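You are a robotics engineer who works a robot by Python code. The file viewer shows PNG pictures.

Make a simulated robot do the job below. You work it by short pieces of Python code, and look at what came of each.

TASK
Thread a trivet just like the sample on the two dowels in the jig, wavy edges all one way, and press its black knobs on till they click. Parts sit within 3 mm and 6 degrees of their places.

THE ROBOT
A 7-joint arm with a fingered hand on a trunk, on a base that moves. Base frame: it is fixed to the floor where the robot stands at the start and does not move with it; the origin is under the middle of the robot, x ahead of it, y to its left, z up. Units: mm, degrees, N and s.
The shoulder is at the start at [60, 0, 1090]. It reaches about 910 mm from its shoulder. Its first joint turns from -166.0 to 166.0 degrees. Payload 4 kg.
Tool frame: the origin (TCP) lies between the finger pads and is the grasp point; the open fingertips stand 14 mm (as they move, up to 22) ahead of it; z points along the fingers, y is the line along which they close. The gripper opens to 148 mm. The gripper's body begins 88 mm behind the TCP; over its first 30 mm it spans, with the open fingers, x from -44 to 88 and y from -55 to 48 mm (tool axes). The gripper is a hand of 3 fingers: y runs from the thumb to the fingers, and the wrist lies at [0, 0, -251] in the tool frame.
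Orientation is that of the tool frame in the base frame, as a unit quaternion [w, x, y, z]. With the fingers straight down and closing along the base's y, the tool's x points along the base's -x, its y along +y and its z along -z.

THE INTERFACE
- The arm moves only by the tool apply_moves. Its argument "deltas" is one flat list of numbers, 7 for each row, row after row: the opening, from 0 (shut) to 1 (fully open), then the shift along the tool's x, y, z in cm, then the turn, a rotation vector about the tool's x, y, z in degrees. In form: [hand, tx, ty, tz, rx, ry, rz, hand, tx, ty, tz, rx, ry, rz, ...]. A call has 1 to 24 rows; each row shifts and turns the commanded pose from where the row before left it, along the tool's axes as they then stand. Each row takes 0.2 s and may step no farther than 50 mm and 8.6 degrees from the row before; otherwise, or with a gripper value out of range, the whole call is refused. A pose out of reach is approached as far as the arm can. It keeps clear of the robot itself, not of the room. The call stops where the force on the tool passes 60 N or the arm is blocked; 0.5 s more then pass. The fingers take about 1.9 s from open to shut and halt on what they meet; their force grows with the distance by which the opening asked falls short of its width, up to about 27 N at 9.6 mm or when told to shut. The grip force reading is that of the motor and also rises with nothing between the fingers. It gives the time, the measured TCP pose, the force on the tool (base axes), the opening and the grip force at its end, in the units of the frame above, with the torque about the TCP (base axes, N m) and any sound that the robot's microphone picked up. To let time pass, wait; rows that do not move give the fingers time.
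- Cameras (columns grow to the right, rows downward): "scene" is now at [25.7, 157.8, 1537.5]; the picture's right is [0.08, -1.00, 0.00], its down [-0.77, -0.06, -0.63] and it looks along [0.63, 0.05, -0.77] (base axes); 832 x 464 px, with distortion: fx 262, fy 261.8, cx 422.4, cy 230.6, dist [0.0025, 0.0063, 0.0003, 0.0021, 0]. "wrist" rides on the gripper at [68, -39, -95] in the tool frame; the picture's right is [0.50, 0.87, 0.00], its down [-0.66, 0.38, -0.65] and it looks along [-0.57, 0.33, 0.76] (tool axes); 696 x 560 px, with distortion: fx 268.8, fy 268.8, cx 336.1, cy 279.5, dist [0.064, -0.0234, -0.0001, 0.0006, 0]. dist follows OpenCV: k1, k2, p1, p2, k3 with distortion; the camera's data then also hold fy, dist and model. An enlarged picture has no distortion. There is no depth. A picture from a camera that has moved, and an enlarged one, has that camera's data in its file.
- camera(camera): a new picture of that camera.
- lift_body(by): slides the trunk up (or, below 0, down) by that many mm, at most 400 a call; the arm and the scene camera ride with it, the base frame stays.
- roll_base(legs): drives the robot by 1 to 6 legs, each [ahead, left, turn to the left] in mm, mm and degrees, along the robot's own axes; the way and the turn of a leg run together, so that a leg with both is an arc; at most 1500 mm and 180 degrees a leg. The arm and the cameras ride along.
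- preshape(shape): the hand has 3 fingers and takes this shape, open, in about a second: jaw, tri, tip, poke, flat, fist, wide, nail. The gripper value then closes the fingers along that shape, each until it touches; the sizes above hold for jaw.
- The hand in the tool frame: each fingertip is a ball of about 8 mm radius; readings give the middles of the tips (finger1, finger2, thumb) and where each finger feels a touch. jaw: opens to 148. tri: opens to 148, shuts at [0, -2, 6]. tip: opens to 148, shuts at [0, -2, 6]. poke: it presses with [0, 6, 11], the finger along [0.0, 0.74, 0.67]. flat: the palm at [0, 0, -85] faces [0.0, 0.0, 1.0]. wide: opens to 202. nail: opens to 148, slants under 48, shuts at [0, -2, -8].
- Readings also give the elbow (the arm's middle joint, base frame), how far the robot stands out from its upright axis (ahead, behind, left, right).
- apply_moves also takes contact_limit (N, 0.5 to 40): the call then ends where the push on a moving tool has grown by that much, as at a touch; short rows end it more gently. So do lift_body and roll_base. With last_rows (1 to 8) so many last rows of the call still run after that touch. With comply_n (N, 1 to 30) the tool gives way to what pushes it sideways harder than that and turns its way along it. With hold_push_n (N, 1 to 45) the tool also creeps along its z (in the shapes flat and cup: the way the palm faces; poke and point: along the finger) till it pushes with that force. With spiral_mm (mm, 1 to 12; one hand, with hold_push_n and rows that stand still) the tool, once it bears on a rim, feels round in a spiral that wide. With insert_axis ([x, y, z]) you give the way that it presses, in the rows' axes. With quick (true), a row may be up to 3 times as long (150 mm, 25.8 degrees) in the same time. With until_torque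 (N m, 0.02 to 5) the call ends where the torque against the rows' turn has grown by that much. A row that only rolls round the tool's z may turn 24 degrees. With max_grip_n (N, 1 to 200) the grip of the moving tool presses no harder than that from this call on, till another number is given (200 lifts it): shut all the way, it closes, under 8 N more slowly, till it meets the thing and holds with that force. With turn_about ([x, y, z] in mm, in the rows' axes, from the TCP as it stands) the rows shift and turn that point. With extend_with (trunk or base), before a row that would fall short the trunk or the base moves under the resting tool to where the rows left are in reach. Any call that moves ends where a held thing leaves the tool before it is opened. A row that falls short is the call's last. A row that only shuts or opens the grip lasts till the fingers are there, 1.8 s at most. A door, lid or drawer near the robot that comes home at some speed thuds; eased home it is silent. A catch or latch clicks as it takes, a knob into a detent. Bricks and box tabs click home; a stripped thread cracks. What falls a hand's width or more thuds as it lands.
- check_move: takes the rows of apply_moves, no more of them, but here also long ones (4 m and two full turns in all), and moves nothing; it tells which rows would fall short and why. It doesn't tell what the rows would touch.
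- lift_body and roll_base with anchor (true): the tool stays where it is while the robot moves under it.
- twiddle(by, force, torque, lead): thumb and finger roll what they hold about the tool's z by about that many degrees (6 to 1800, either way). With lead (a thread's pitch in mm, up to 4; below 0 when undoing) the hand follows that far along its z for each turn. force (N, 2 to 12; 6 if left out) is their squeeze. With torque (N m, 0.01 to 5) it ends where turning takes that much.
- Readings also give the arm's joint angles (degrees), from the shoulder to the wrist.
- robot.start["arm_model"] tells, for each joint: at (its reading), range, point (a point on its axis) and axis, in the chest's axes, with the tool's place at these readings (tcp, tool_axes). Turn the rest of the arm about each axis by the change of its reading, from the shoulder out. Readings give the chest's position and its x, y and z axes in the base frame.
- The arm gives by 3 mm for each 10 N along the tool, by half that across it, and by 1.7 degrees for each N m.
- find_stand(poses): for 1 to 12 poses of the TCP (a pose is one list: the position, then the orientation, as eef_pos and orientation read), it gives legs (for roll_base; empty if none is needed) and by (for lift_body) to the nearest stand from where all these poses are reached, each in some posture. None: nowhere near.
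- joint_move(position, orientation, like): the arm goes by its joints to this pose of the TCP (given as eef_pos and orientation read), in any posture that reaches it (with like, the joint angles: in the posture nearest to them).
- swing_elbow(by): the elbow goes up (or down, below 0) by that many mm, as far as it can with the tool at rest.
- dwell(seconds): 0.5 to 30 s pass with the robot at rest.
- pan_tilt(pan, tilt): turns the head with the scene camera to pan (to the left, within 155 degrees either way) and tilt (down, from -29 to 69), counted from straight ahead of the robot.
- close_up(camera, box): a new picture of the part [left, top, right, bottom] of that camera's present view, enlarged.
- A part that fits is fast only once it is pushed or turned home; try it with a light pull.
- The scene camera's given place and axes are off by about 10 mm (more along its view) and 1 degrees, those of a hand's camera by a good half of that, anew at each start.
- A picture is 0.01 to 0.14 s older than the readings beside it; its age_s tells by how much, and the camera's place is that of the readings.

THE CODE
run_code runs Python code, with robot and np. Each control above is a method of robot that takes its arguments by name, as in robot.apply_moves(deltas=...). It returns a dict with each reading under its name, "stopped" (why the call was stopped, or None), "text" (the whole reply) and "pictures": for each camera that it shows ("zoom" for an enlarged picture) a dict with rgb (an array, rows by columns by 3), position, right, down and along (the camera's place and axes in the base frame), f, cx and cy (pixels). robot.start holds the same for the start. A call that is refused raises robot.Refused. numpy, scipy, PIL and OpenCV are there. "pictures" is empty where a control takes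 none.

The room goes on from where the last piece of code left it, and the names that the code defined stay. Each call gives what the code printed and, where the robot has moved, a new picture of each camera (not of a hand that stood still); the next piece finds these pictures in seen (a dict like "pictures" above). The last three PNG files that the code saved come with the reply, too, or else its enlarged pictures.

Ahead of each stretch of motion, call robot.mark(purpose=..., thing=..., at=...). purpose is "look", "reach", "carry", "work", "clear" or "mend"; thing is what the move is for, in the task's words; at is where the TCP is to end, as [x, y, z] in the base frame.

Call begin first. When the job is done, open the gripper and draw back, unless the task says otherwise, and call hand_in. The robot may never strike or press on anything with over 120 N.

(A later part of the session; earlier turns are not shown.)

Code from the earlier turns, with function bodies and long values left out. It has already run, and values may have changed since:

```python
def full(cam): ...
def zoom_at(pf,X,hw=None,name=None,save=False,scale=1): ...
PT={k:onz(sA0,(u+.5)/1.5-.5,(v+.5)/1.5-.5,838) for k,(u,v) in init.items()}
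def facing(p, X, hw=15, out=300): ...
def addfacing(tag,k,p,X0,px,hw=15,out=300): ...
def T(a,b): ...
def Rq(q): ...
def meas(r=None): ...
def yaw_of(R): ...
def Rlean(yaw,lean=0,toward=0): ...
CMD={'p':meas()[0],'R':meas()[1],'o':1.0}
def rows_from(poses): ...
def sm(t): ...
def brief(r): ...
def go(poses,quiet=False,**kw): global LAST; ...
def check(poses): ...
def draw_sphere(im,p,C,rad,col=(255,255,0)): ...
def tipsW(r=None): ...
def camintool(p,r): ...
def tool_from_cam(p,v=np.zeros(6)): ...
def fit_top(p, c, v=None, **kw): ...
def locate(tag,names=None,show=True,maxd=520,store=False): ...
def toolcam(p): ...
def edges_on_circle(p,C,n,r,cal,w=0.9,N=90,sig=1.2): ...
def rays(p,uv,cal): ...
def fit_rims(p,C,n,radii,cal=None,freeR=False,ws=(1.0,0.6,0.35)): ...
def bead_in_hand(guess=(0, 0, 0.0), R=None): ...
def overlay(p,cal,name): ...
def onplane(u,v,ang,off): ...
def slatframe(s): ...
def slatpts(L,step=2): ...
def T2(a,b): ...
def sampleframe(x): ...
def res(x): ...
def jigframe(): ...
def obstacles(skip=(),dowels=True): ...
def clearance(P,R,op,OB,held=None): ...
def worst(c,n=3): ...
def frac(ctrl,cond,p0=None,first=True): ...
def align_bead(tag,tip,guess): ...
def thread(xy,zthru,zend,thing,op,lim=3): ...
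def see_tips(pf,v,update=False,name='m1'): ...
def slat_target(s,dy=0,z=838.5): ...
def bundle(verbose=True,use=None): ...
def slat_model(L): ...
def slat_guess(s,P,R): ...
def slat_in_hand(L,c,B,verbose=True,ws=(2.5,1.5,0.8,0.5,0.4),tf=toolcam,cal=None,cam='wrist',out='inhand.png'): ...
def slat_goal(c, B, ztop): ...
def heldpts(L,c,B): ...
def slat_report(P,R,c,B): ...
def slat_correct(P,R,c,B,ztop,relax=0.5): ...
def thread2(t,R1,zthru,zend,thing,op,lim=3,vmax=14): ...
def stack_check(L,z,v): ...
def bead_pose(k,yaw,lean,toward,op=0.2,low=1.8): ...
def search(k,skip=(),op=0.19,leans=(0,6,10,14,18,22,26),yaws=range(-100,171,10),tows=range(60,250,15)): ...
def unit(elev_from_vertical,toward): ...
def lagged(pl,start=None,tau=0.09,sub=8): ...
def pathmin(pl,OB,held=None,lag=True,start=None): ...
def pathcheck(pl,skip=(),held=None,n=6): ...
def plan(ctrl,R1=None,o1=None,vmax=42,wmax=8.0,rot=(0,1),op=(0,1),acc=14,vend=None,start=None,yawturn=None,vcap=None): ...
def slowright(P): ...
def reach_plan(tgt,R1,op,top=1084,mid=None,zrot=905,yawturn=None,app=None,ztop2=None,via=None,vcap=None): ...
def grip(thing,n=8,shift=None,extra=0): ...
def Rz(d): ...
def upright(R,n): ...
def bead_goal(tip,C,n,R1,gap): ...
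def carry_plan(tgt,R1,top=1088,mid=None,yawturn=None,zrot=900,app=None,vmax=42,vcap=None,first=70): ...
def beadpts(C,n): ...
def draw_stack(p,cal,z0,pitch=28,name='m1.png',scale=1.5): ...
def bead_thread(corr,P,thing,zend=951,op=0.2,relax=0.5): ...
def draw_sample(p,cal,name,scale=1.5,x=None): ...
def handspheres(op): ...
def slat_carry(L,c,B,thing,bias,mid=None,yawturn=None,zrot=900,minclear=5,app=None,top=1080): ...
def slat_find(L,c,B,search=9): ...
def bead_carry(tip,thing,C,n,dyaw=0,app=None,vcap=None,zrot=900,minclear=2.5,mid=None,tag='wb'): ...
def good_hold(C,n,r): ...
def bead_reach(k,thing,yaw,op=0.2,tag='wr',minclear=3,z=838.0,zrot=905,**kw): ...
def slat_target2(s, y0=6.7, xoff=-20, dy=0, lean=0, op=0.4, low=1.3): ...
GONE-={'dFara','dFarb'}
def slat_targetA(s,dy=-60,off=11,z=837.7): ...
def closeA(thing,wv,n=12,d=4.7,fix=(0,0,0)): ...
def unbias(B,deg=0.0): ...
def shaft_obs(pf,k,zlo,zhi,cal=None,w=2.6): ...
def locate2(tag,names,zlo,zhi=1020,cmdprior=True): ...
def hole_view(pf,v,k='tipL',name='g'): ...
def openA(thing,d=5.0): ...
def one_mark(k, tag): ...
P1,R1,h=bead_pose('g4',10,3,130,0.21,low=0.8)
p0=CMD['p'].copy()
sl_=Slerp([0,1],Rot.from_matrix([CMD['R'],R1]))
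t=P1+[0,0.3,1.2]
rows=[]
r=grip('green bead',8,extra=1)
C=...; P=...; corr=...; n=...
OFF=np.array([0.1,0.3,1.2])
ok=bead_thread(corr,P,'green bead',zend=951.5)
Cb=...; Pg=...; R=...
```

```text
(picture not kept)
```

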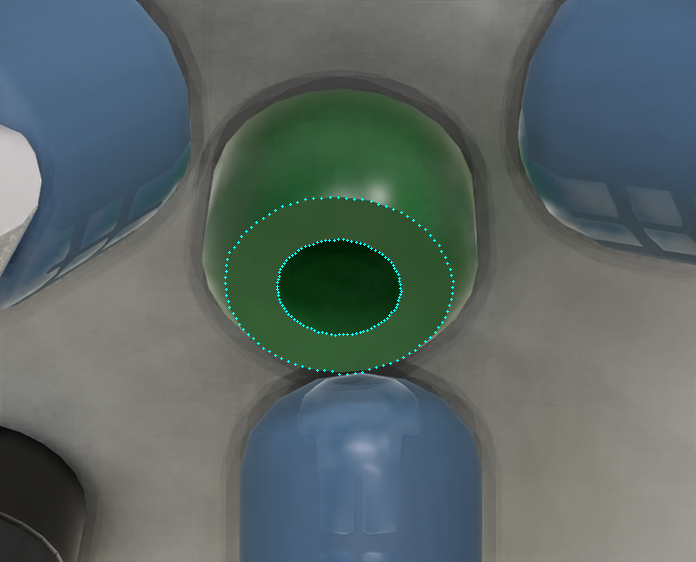

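```python
r=grip('green bead',8,extra=1);GONE.add('g1')
C,n=bead_in_hand((-0.5,0,1),CMD['R'])
if good_hold(C,n,r):
    p0=CMD['p']
    out=bead_carry('tipL','green bead',C,n,-14,mid=[[p0[0]+25,p0[1]-65,1090]],zrot=930)
    if out:corr,P,R,C,n=out
```

```text
t 189.0 stop: None pos [489.7 497.2 837.9] yaw 71.9 err [-1.5  1.8 -1.3] [ 0.21 -0.15 -0.06] F [0.0, 0.9, -0.6] gap 16.4 gf 7.9
   tips [[12.6, 7.9, 4.5], [-14.5, 7.5, 6.0], [-0.3, -14.6, 5.1]] j [-34.6, 33.9, 6.2, 115.8, -6.8, 30.3, -15.7] elbow [378.5, 336.2, 1349.4] chest z 1090.4
   > mean force: [0.08, 0.09, 0.33]
   > touch: [[8.5, 6.0, 5.7], [-9.3, 5.5, 5.7], [-0.5, -9.2, 4.9]]
   > joints allow a turn about the tool's z of: [250.0, -200.0]
bead top in tool [0.29 1.04 0.85] tilt [-1.2  0.2  0. ] med 0.025
17 rows; clearance [('held-dowel', 17.5, 'z1058'), ('fing-k1', 18.7, '~z839'), ('fing-dowel', 18.9, 'z1058'), ('held-k1', 33.0, '~z854'), ('wrist-k1', 116.2, '~z839'), ('cam-k1', 131.7, '~z839')]
t 192.8 stop: None pos [ 599.8  225.6 1055.5] yaw 58.1 err [-1.2 -0.6 -2.6] [0.25 0.02 0.06] F [1.0, -0.6, 0.4] gap 16.8 gf 8.3
   tips [[13.9, 6.8, 5.1], [-12.7, 7.4, 6.3], [-0.3, -14.6, 5.1]] j [-5.4, 5.4, -9.1, 111.9, 0.7, 61.6, -51.4] elbow [292.6, 191.3, 1421.8] chest z 1090.4
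   > touch: [[8.2, 5.9, 4.9], [-9.0, 5.4, 5.5], [-1.0, -9.0, 4.0]]
   > joints allow a turn about the tool's z of: [220.0, -120.0]
wb n 7 res {'r4': 0.09, 'y1': 0.02, 'dFRb': 0.03, 'lLefta': 0.07, 'lLeftb': 0.04, 'lShorta': 0.09, 'lShortb': 0.04} v [ 0.7  -1.52  0.75  0.    0.12 -0.02]
   vision tcp [ 600.99  225.44 1055.43] yaw 58.15 tilt [ 1.04 -0.13] cmd-vis [0.01 0.72 2.68] read-vis [-1.19  0.16  0.07]
bead top in tool [0.1  1.26 0.86] tilt [-0.2  0.   0. ] med 0.023
tip seen [ 601.09  226.88 1025.86] r 2.13 n 70 map [ 601.12  226.59 1025.86]
corr [-0.47  0.31 -0.  ] gap above tip 14.7
at 193 s; pictures: scene, wrist, inhand.png
```

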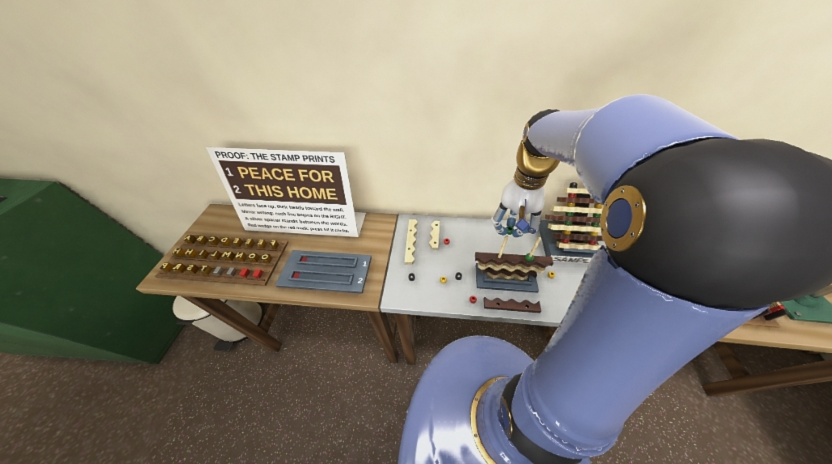

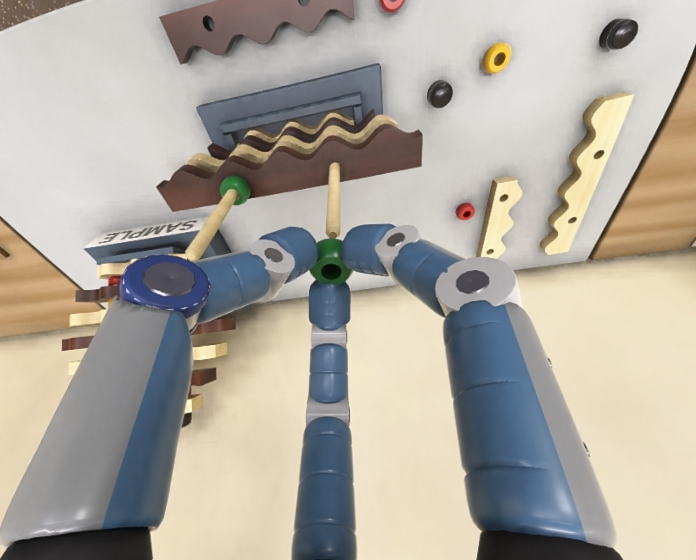

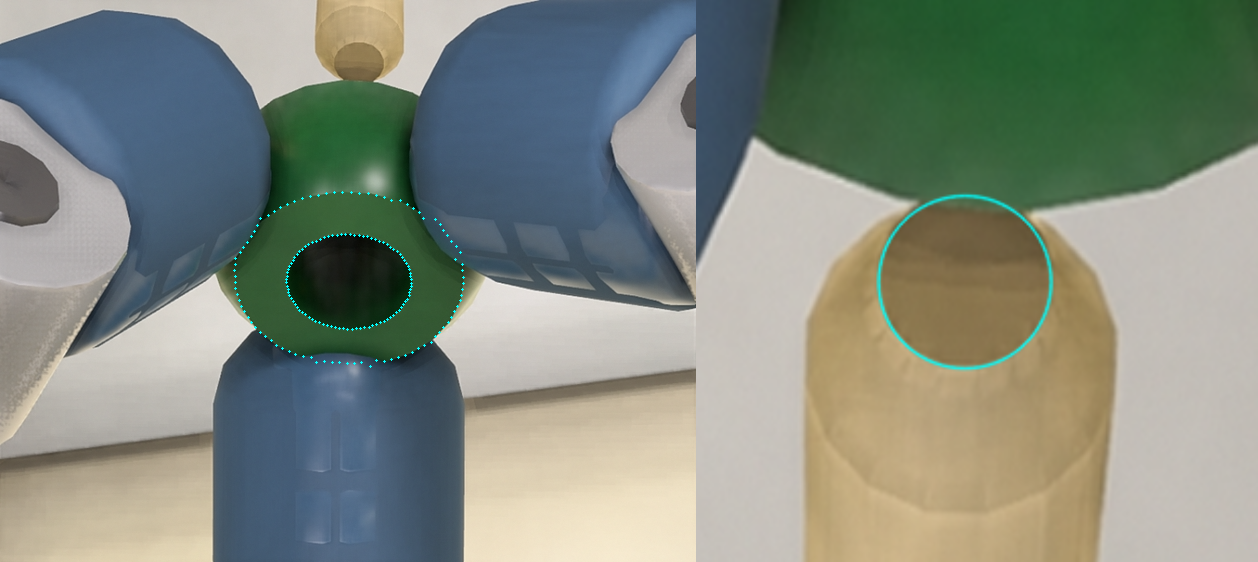

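```python
import inspect
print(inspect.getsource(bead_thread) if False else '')
print(CMD, corr, P)
ok=bead_thread(corr,P,'green bead',zend=952)
print(ok, CMD)
```

```text
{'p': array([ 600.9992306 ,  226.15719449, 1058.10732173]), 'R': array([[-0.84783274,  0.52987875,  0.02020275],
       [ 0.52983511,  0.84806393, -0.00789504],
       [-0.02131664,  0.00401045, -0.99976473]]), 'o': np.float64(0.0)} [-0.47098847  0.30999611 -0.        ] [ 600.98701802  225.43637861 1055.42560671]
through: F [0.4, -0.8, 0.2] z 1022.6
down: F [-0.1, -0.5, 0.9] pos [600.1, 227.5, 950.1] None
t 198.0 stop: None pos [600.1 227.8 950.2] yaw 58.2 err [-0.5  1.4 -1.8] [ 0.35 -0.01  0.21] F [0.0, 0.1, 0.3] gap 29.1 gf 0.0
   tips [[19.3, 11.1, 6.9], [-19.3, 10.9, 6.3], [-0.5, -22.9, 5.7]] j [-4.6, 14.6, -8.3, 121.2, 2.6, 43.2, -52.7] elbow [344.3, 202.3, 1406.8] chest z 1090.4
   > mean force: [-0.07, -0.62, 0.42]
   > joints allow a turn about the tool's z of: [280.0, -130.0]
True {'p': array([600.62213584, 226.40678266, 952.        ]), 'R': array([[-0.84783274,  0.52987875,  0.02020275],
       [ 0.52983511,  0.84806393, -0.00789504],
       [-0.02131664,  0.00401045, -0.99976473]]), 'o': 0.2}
at 198 s; pictures: scene, wrist
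```

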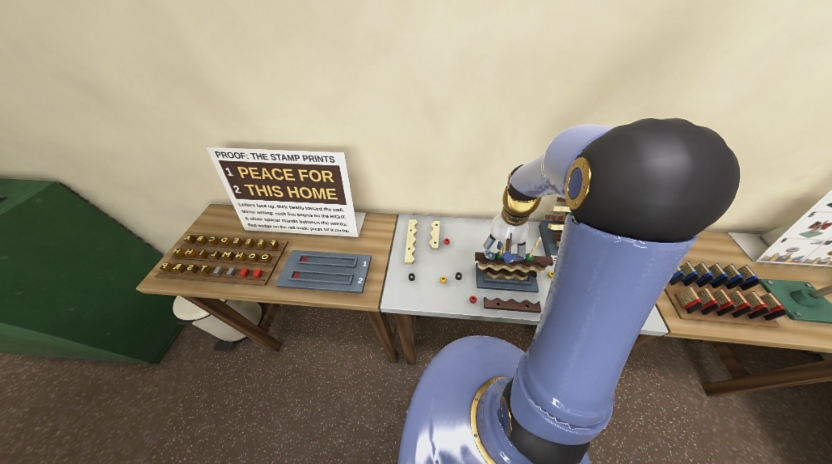

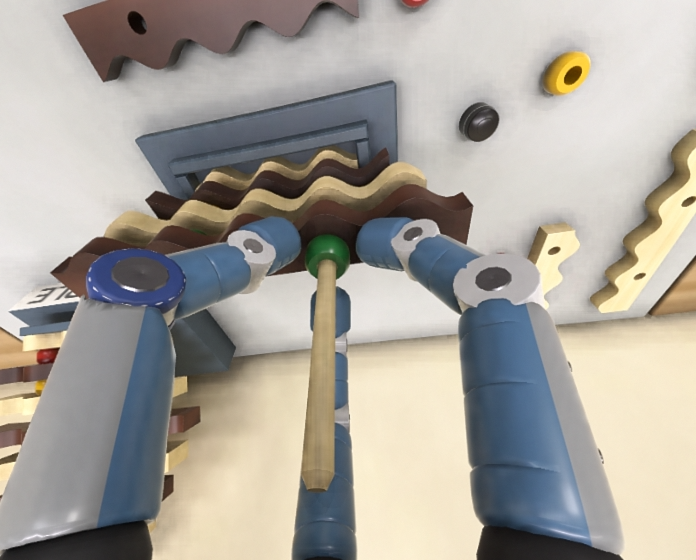

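```python
import inspect
P1,R1,wv=slat_targetA('lLeft',dy=-60)
print(P1,yaw_of(R1),wv)
hov=P1+[0,0,22]
pl=reach_plan(hov+OFF,R1,0.38,zrot=930)
b=pathcheck(pl,['lLeft'],n=8)
print(worst(clearance(P1,R1,0.38,obstacles(['lLeft'])),5))
check(pl)
```

```text
[673.92280418 500.89057928 837.7       ] 41.599784902760405 [ 0.20107424 -0.979576    0.        ]
18 rows; clearance [('fing-stack', 5.4, '~z952'), ('fing-dowel', 9.7, '~z1033'), ('palm-dowel', 10.8, '~z952'), ('fing-lShort', 34.3, 'z860'), ('wrist-dowel', 37.8, '~z952'), ('cam-dowel', 57.4, '~z952'), ('wall', 61.4, 'z993'), ('cam-k1', 122.2, 'z860')]
[('fing-lShort', 26.4), ('wall', 61.6), ('cam-k1', 104.2), ('wrist-lShort', 123.4)]
18 rows: every row is in reach
fingertips at the last pose, as now bent (base frame): [[668.0, 524.0, 854.0], [694.0, 496.0, 854.0], [656.0, 488.0, 854.0]]
at 198 s; pictures: scene, wrist
```

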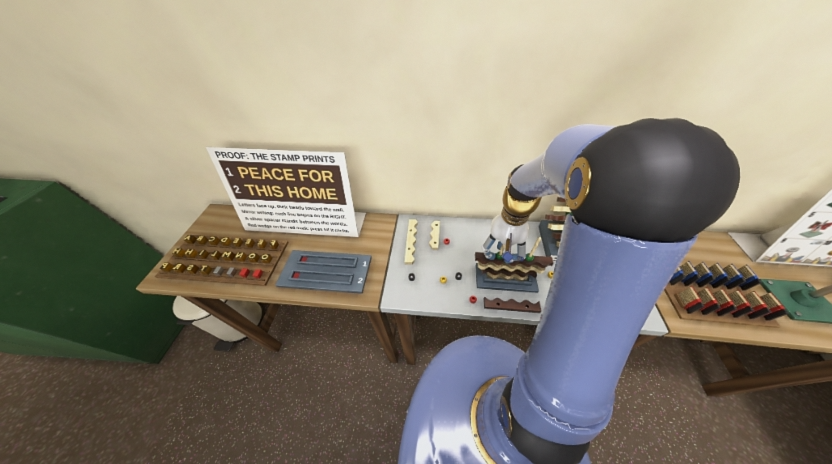

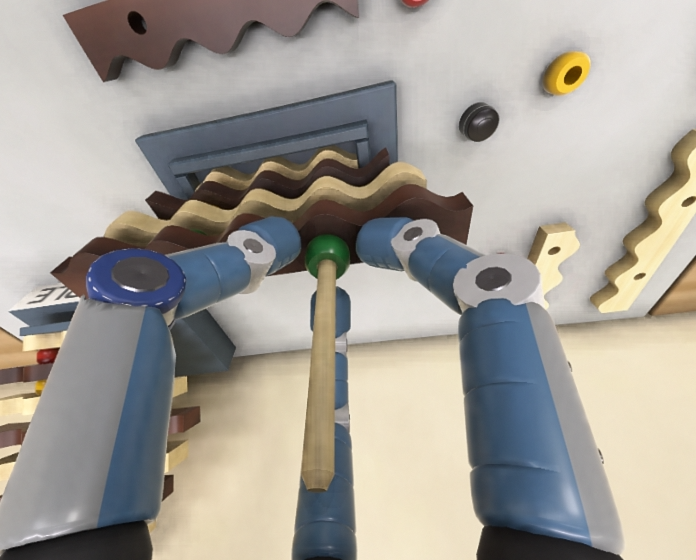

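```python
robot.mark(purpose='reach',thing='long light slat',at=list(P1))
r=go(pl)
pf,v,P,R=locate('wl1',show=True)
print('tcp - hover',(P-hov).round(2),'yaw',yaw_of(R)-yaw_of(R1))
```

```text
t 202.1 stop: None pos [672.2 502.8 860.6] yaw 41.6 err [-1.8  1.6 -0.3] [ 0.05  0.1  -0.01] F [0.4, -1.2, -0.3] gap 55.4 gf 0.1
   tips [[31.2, 17.9, 6.0], [-32.3, 18.3, 6.7], [0.1, -35.9, 5.8]] j [-27.0, 48.7, -2.7, 80.0, 2.7, 51.4, -7.5] elbow [447.0, 344.8, 1286.2] chest z 1090.8
   > joints allow a turn about the tool's z of: [210.0, -200.0]
wl1 n 4 res {'r4': 0.03, 'lLefta': 0.01, 'lLeftb': 0.02, 'lShorta': 0.07} v [-0.34 -0.39 -0.99 -0.03 -0.04  0.05]
   vision tcp [673.07 501.79 861.1 ] yaw 41.78 tilt [-0.15  0.1 ] cmd-vis [ 0.95 -0.6  -0.2 ] read-vis [-0.87  1.01 -0.5 ]
tcp - hover [-0.85  0.9   1.4 ] yaw 0.17612222755977314
at 202 s; pictures: scene, wrist, loc.png
```

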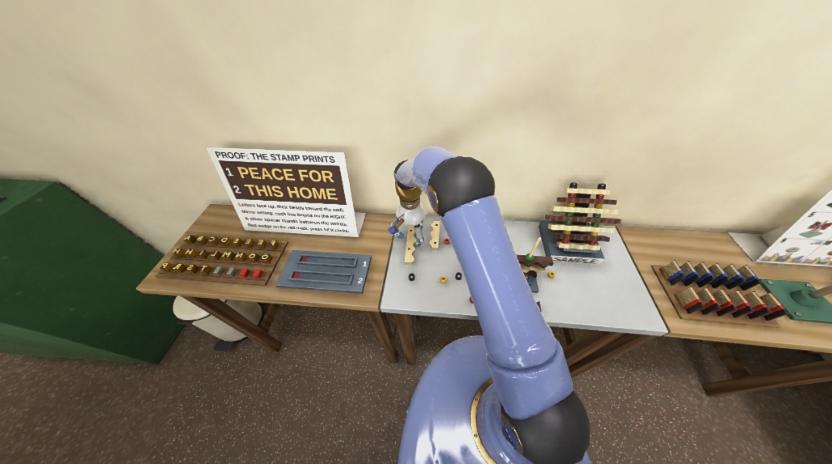

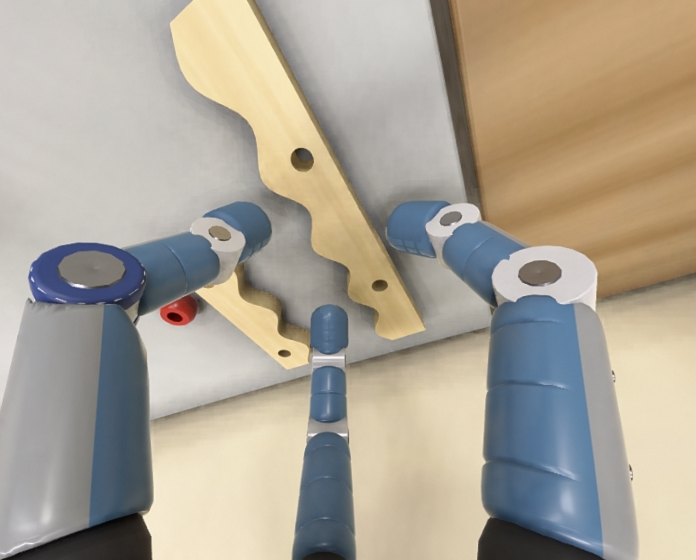

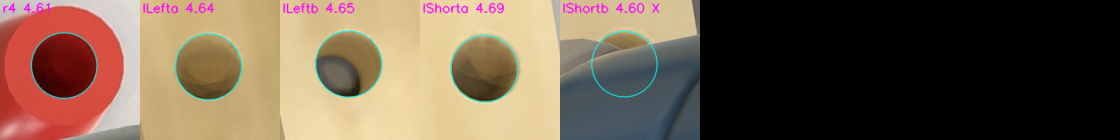

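```python
t=P1+[0.6,-0.25,0.4]
robot.mark(purpose='reach',thing='long light slat',at=list(P1))
r=go(plan([t],vmax=12,acc=7,vend=4))
pf,v,P,R=locate('wl2',show=False)
print('tcp - wanted',(P-P1).round(2))
```

```text
t 203.2 stop: None pos [673.2 503.1 837.5] yaw 41.6 err [-1.3  2.5 -0.6] [ 0.05  0.1  -0.01] F [0.8, -0.4, -0.5] gap 55.4 gf 0.2
   tips [[31.2, 17.9, 6.0], [-32.3, 18.3, 6.7], [0.1, -35.9, 5.8]] j [-27.0, 51.1, -2.6, 79.9, 2.7, 49.1, -7.4] elbow [454.6, 346.3, 1273.6] chest z 1090.8
   > joints allow a turn about the tool's z of: [210.0, -200.0]
wl2 n 5 res {'r4': 0.12, 'lLefta': 0.03, 'lLeftb': 0.02, 'lShorta': 0.08, 'lShortb': 0.1} v [-0.86 -0.09 -0.49 -0.03 -0.    0.02]
   vision tcp [673.43 502.73 837.75] yaw 41.77 tilt [-0.2   0.11] cmd-vis [ 1.09 -2.09  0.35] read-vis [-0.23  0.37 -0.25]
tcp - wanted [-0.49  1.84  0.05]
at 203 s; pictures: scene, wrist, 1016_zoom.png, 1017_zoom.png, 1018_zoom.png
```

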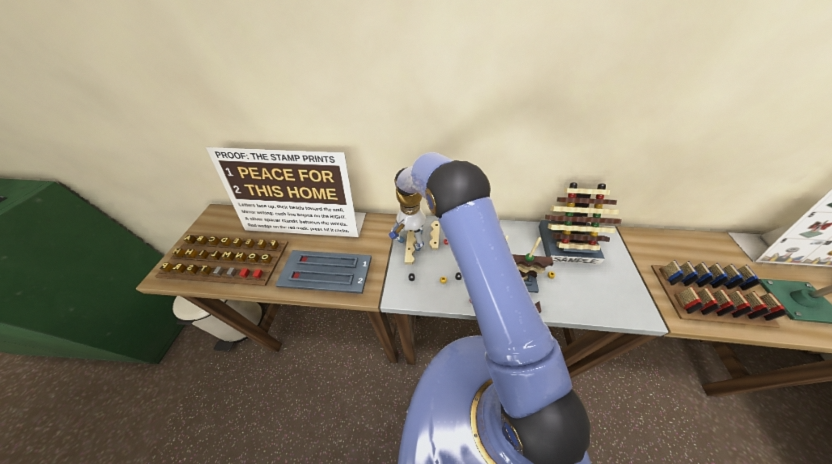

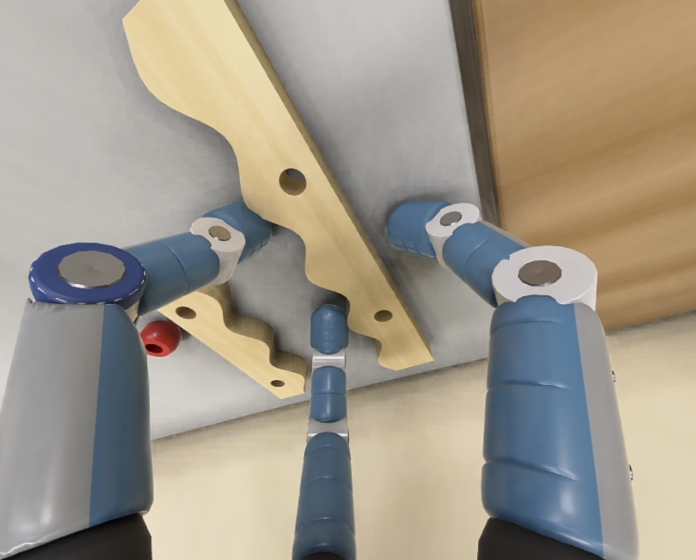

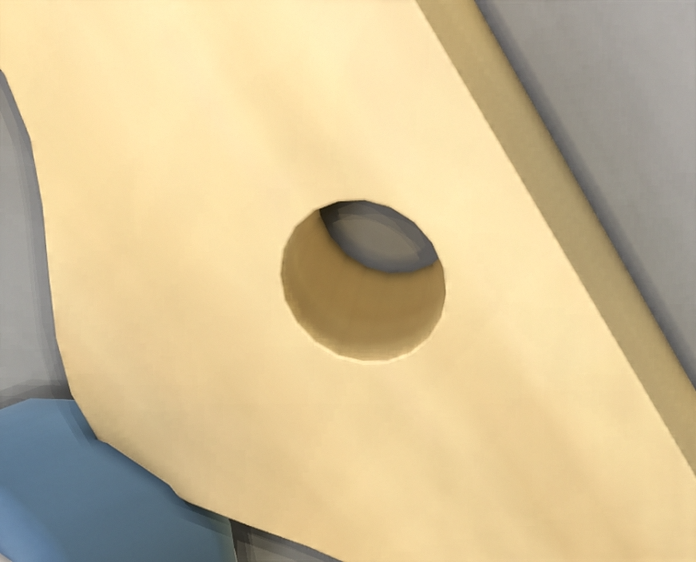

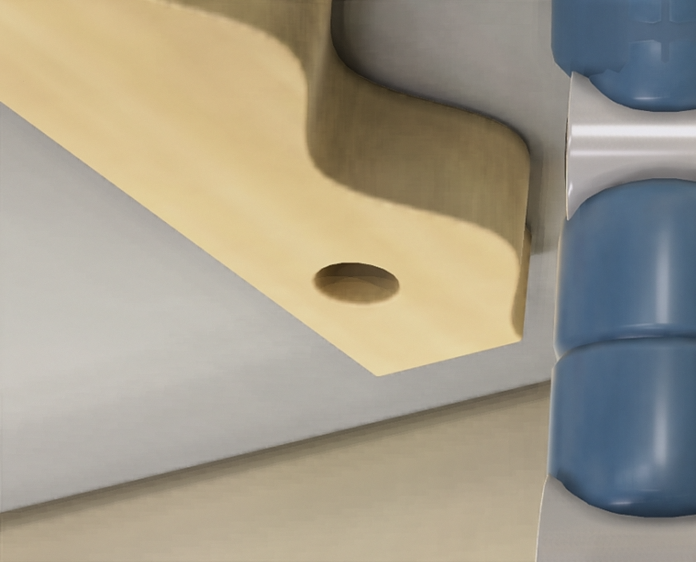

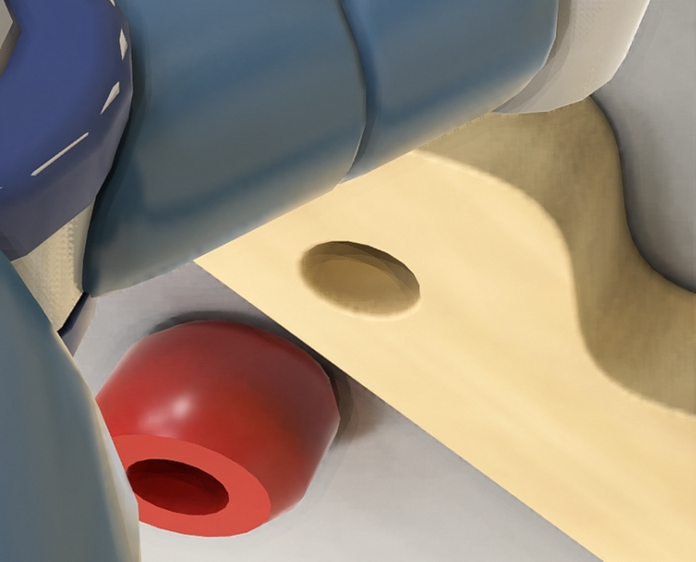

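```python
r=closeA('long light slat',wv,fix=(0.45,-1.7,0))
GONE|={'lLefta','lLeftb'}
pf,v,P,R=locate('wl3',show=False)
cg,Bg=slat_guess('lLeft',P,R);print(cg.round(1))
c,B=slat_find(185,np.array([4.9,2.8,1.]),Bg,6)
```

```text
t 205.2 stop: None pos [671.7 505.1 837.8] yaw 41.6 err [-2.3  1.6 -0.3] [ 0.05  0.1  -0.01] F [-0.6, 0.0, 0.6] gap 38.0 gf 8.3
   tips [[20.5, 11.2, 4.1], [-18.8, 10.6, 4.3], [-0.6, -22.3, 3.9]] j [-27.2, 51.2, -2.6, 79.9, 2.7, 49.0, -7.2] elbow [453.2, 349.8, 1276.4] chest z 1090.8
   > mean force: [0.06, 0.07, -0.08]
   > touch: [[15.9, 7.2, 3.8], [-12.7, 10.0, 3.6], [3.2, -17.4, 3.7]]
   > joints allow a turn about the tool's z of: [210.0, -200.0]
wl3 n 1 res {'lShorta': 0.01} v [-0.48 -1.02  0.19  0.03 -0.01  0.01]
   vision tcp [672.21 504.36 837.32] yaw 41.82 tilt [-0.22  0.06] cmd-vis [ 1.82 -0.82  0.78] read-vis [-0.51  0.74  0.48]
[5.8 4.5 0.9]
holes [ 26.9 -31.6   1.1] [-14.1  37.4   0.9] 80.3
slat c [6.5  2.79 0.68] along [ 0.5116 -0.8592  0.0017] up [ 0.14 -0.03 -0.  ] med 0.072 n [68, 72, 109, 97, 26]
at 205 s; pictures: scene, wrist, inhand.png
```

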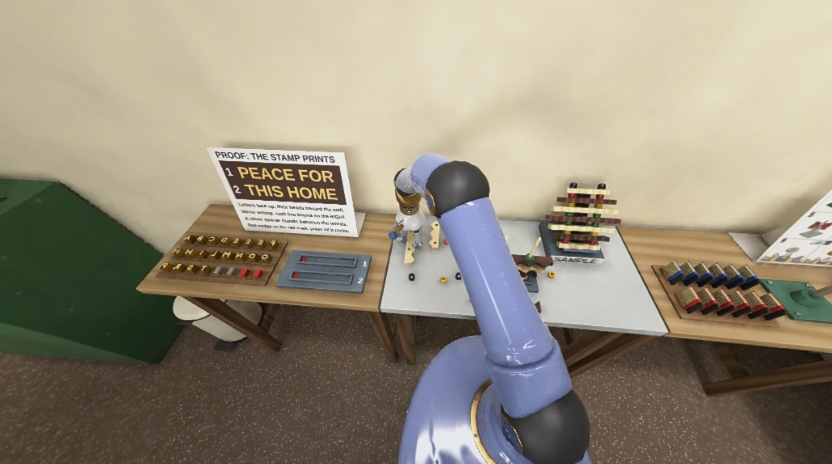

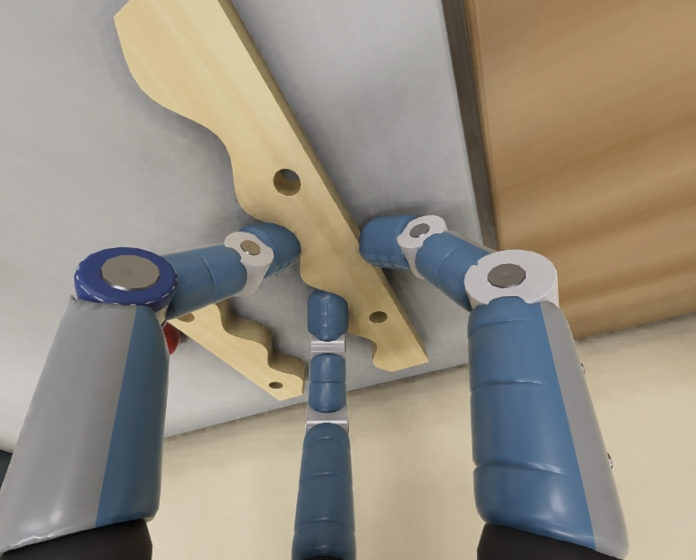

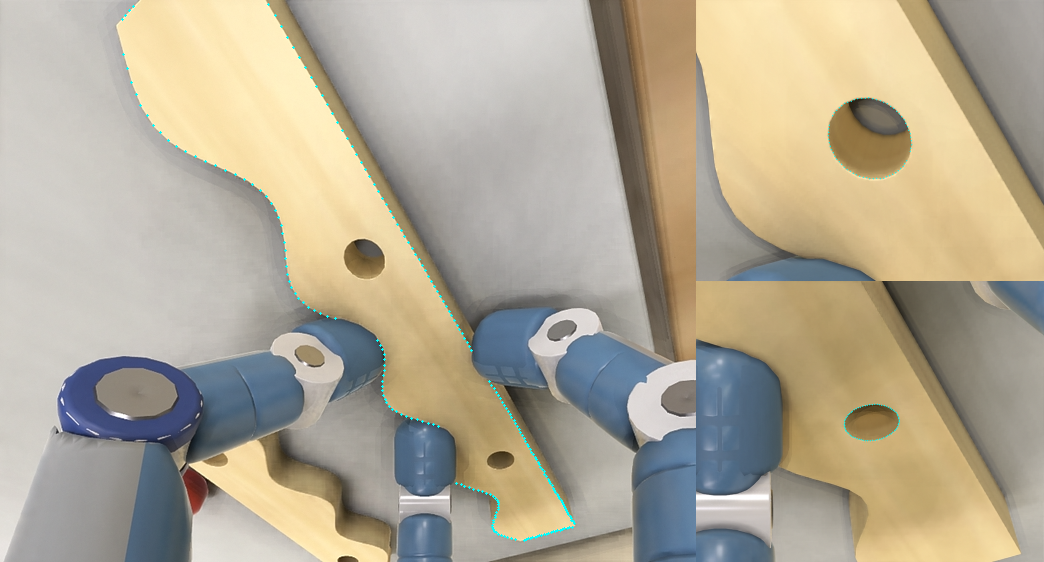

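```python
r=slat_carry(185,c,B,'long light slat',0.0,zrot=950)
if r is not None and not r['stopped']:
    pf,v,P,R=locate2('wl4',['r1','dFRa','dFRb','y1','y2','r4','lShorta','lShortb'],950)
    c,B=slat_find(185,c,B,6)
    slat_report(P,R,c,B)
```

```text
21 rows; clearance [('held-dowel', 7.5, 'z1048'), ('fing-dowel', 21.9, 'z1048'), ('fing-lShort', 33.6, '~z838'), ('held-k1', 40.0, '~z838'), ('wall', 61.2, 'z840'), ('cam-k1', 104.9, '~z838')]
t 209.8 stop: None pos [ 598.   186.6 1046.9] yaw -49.7 err [-3.1  0.9 -2. ] [ 0.58 -0.15  0.18] F [-0.2, -0.5, -0.5] gap 37.0 gf 11.6
   tips [[19.7, 11.2, 4.2], [-17.3, 10.4, 3.0], [0.3, -20.5, 3.7]] j [-16.0, 6.4, -27.4, 113.0, 4.0, 61.1, 47.1] elbow [295.8, 193.7, 1422.4] chest z 1090.8
   > touch: [[16.1, 9.1, 4.2], [-11.9, 9.6, 4.1], [3.3, -16.3, 3.8]]
   > joints allow a turn about the tool's z of: [130.0, -220.0]
wl4 marks {} shaft pts {'tipL': 26, 'tipR': 0} shaft res {'tipL': (0.1, 0.57)} v [ 0.37  0.27 -0.38 -0.01  0.    0.  ] sd [0.35 0.62 0.63]
   vision tcp [ 598.51  185.34 1046.3 ] yaw -49.62 cmd-vis [2.57 0.31 2.57] read-vis [-0.51  1.26  0.6 ]
holes [ 26.8 -31.2   0.7] [-13.9  38.1   0.6] 80.4
slat c [6.5  3.29 0.49] along [ 0.5046 -0.8633  0.0063] up [ 0.3  -0.25 -0.  ] med 0.077 n [68, 71, 108, 89, 27]
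   tipL tip - hole bottom [ 2.46  0.08 -6.18]
   tipR tip - hole bottom [ 1.55 -0.08 -5.9 ]
   slat tilt (x,y) [-0.24 -0.29]
at 210 s; pictures: scene, wrist, loc.png, inhand.png
```

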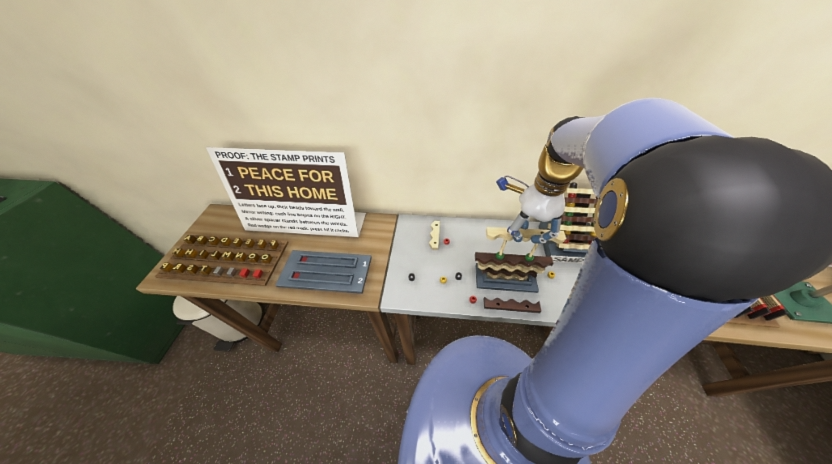

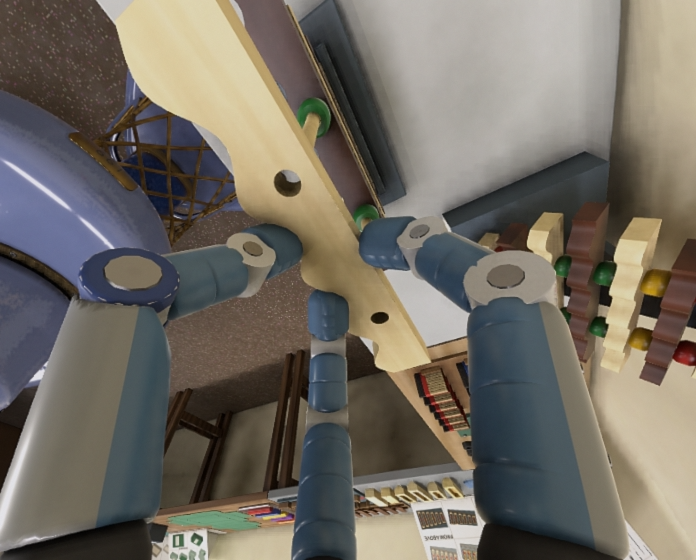

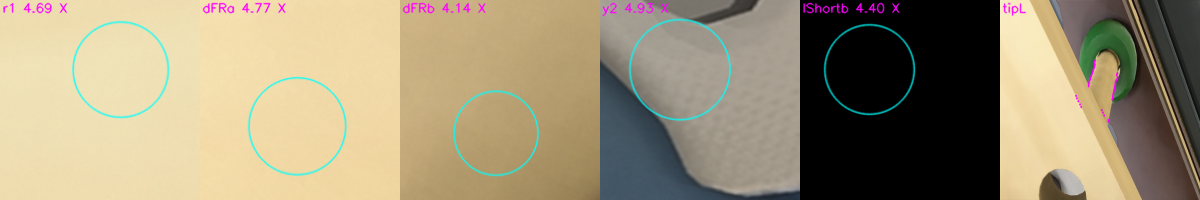

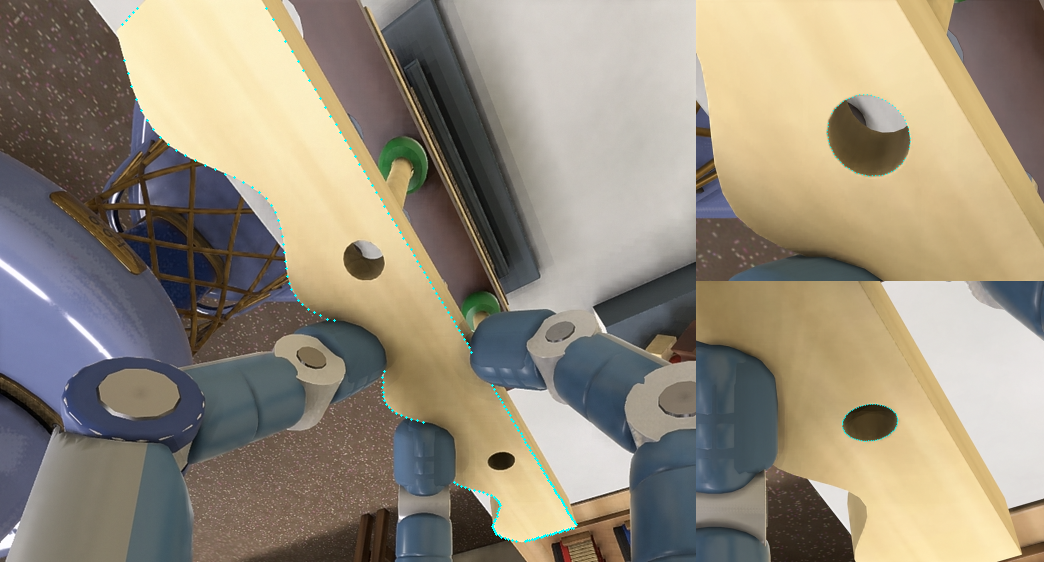

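```python
pf,v,P,R=locate2('wl4',[],949,975)
slat_report(P,R,c,B)
for k in('tipL','tipR'):
    X=np.array([*PT[k][:2],946.]);p=zoom_at(pf,X);f=fit_top(p,X,v,search=2,rr=(9.6,10.4))
    print(k,(f['P']-X).round(2),f['r'],f['n'])
p=zoom_at(pf,np.array([*PT['tipL'][:2],955.]),name='z1',save=True)
```

```text
wl4 marks {} shaft pts {'tipL': 18, 'tipR': 0} shaft res {'tipL': (0.03, 0.11)} v [ 0.27  0.14 -0.49 -0.01  0.01  0.01] sd [0.35 0.61 0.63]
   vision tcp [ 598.49  185.53 1046.3 ] yaw -49.62 cmd-vis [2.6  0.13 2.56] read-vis [-0.49  1.07  0.6 ]
   tipL tip - hole bottom [ 2.48 -0.11 -6.18]
   tipR tip - hole bottom [ 1.57 -0.27 -5.91]
   slat tilt (x,y) [-0.25 -0.29]
tipL [0.91 0.83 0.  ] 10.132872040581974 66
tipR [2.22 0.5  0.  ] 10.236995702871805 57
at 210 s; pictures: loc.png, z1.png
```

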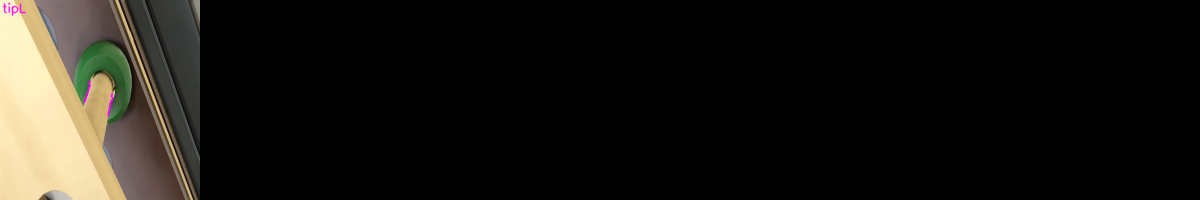

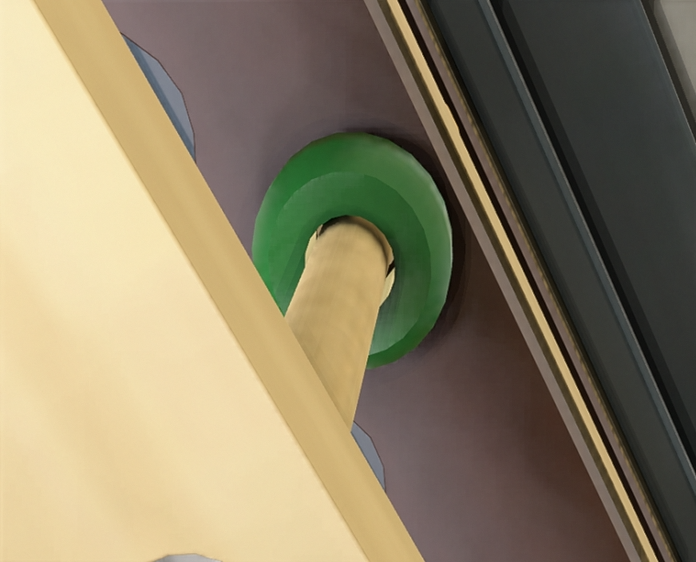

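```python
t,R1=slat_correct(P,R,c,B,1025.8+14+2.5,relax=0.35)
print(t-CMD['p'])
robot.mark(purpose='carry',thing='long light slat',at=[t[0],t[1],963])
r=go([((CMD['p']+t)/2,R1,0.0),(t,R1,0.0)])
pf,v,P,R=locate2('wl5',[],949,975)
c,B=slat_find(185,c,B,4)
slat_report(P,R,c,B)
hole_view(pf,v)
```

```text
[ 1.23001789  0.13407525 -3.93649359]
t 210.7 stop: None pos [ 599.5  187.  1042.5] yaw -50.5 err [-2.8  1.2 -2.4] [ 0.32 -0.24  0.01] F [0.6, 0.2, -0.1] gap 36.9 gf 12.0
   tips [[20.4, 11.8, 4.0], [-17.8, 10.0, 4.5], [0.3, -20.5, 3.7]] j [-16.1, 7.1, -27.4, 113.0, 3.9, 60.7, 48.1] elbow [300.2, 195.6, 1419.5] chest z 1090.8
   > touch: [[15.9, 8.9, 4.4], [-12.4, 10.1, 3.6], [3.6, -15.8, 4.6]]
   > joints allow a turn about the tool's z of: [180.0, -220.0]
wl5 marks {} shaft pts {'tipL': 14, 'tipR': 0} shaft res {'tipL': (0.04, 0.22)} v [ 0.71  0.09  0.11 -0.01  0.02  0.01] sd [0.36 0.59 0.59]
   vision tcp [ 599.91  186.28 1042.54] yaw -50.36 cmd-vis [ 2.41 -0.48  2.39] read-vis [-0.41  0.72 -0.04]
holes [ 26.7 -31.3   0.7] [-13.2  37.9   0.2] 79.9
slat c [6.53 3.34 0.58] along [ 0.5004 -0.8658  0.0034] up [ 0.3  -0.05 -0.  ] med 0.076 n [68, 71, 108, 90, 28]
   tipL tip - hole bottom [ 0.76 -0.75 -2.21]
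   tipR tip - hole bottom [ 0.47 -0.8  -2.08]
   slat tilt (x,y) [ 0.13 -0.12]
at 211 s; pictures: scene, wrist, loc.png, inhand.png, g.png
```

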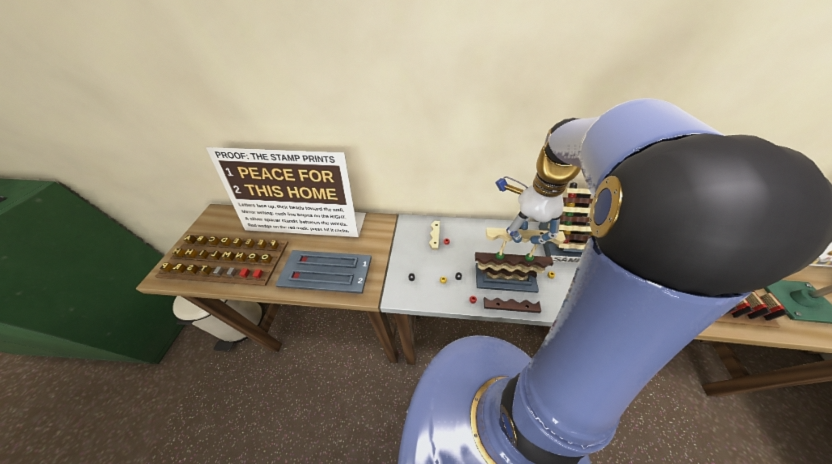

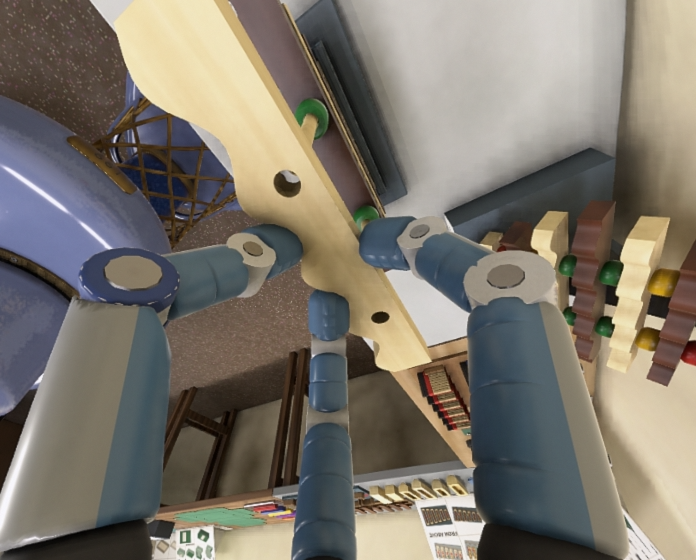

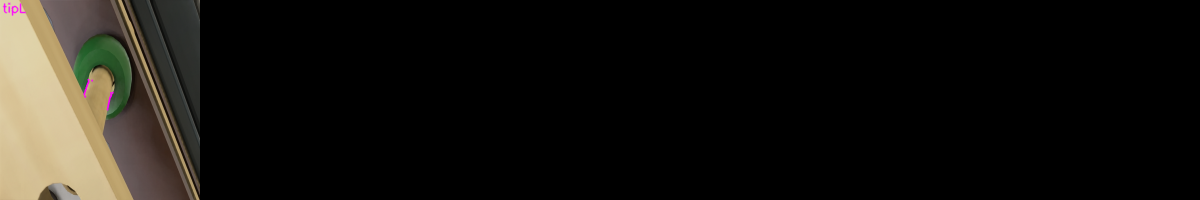

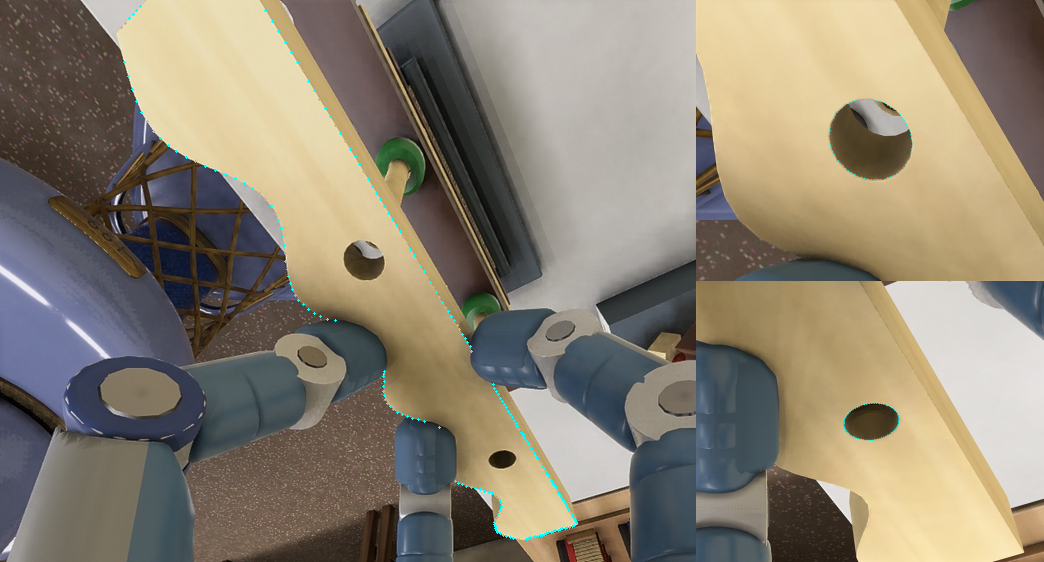

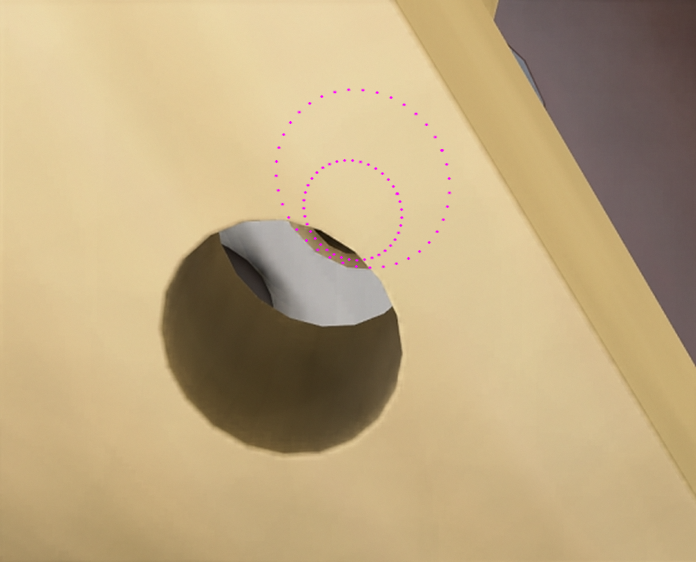

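```python
t,R1=slat_correct(P,R,c,B,1025.8+14+2.5,relax=0.2)
print(t-CMD['p'])
ok=thread2(t,R1,1020,963.5,'long light slat',None,lim=4,vmax=12)
if ok:
    pf=full('wrist');P,R=tool_from_cam(pf);c2,B2=slat_in_hand(185,c,B)
    print(P, (P+R@c2))
```

```text
[ 0.13863151 -0.50177391  0.1160127 ]
through: F [-0.1, -0.3, -0.5] z 1016.8
down: F [-0.3, -0.7, -0.3] pos [601.0, 185.8, 960.4] None
slat c [6.56 3.27 0.48] along [ 4.984e-01 -8.670e-01 -8.000e-04] up [-0.11 -0.01 -0.  ] med 0.100 n [66, 66, 108, 83, 28]
[600.47987673 185.54367206 961.71541784] [607.617127   187.20051867 961.25258728]
at 214 s; pictures: scene, wrist, inhand.png
```

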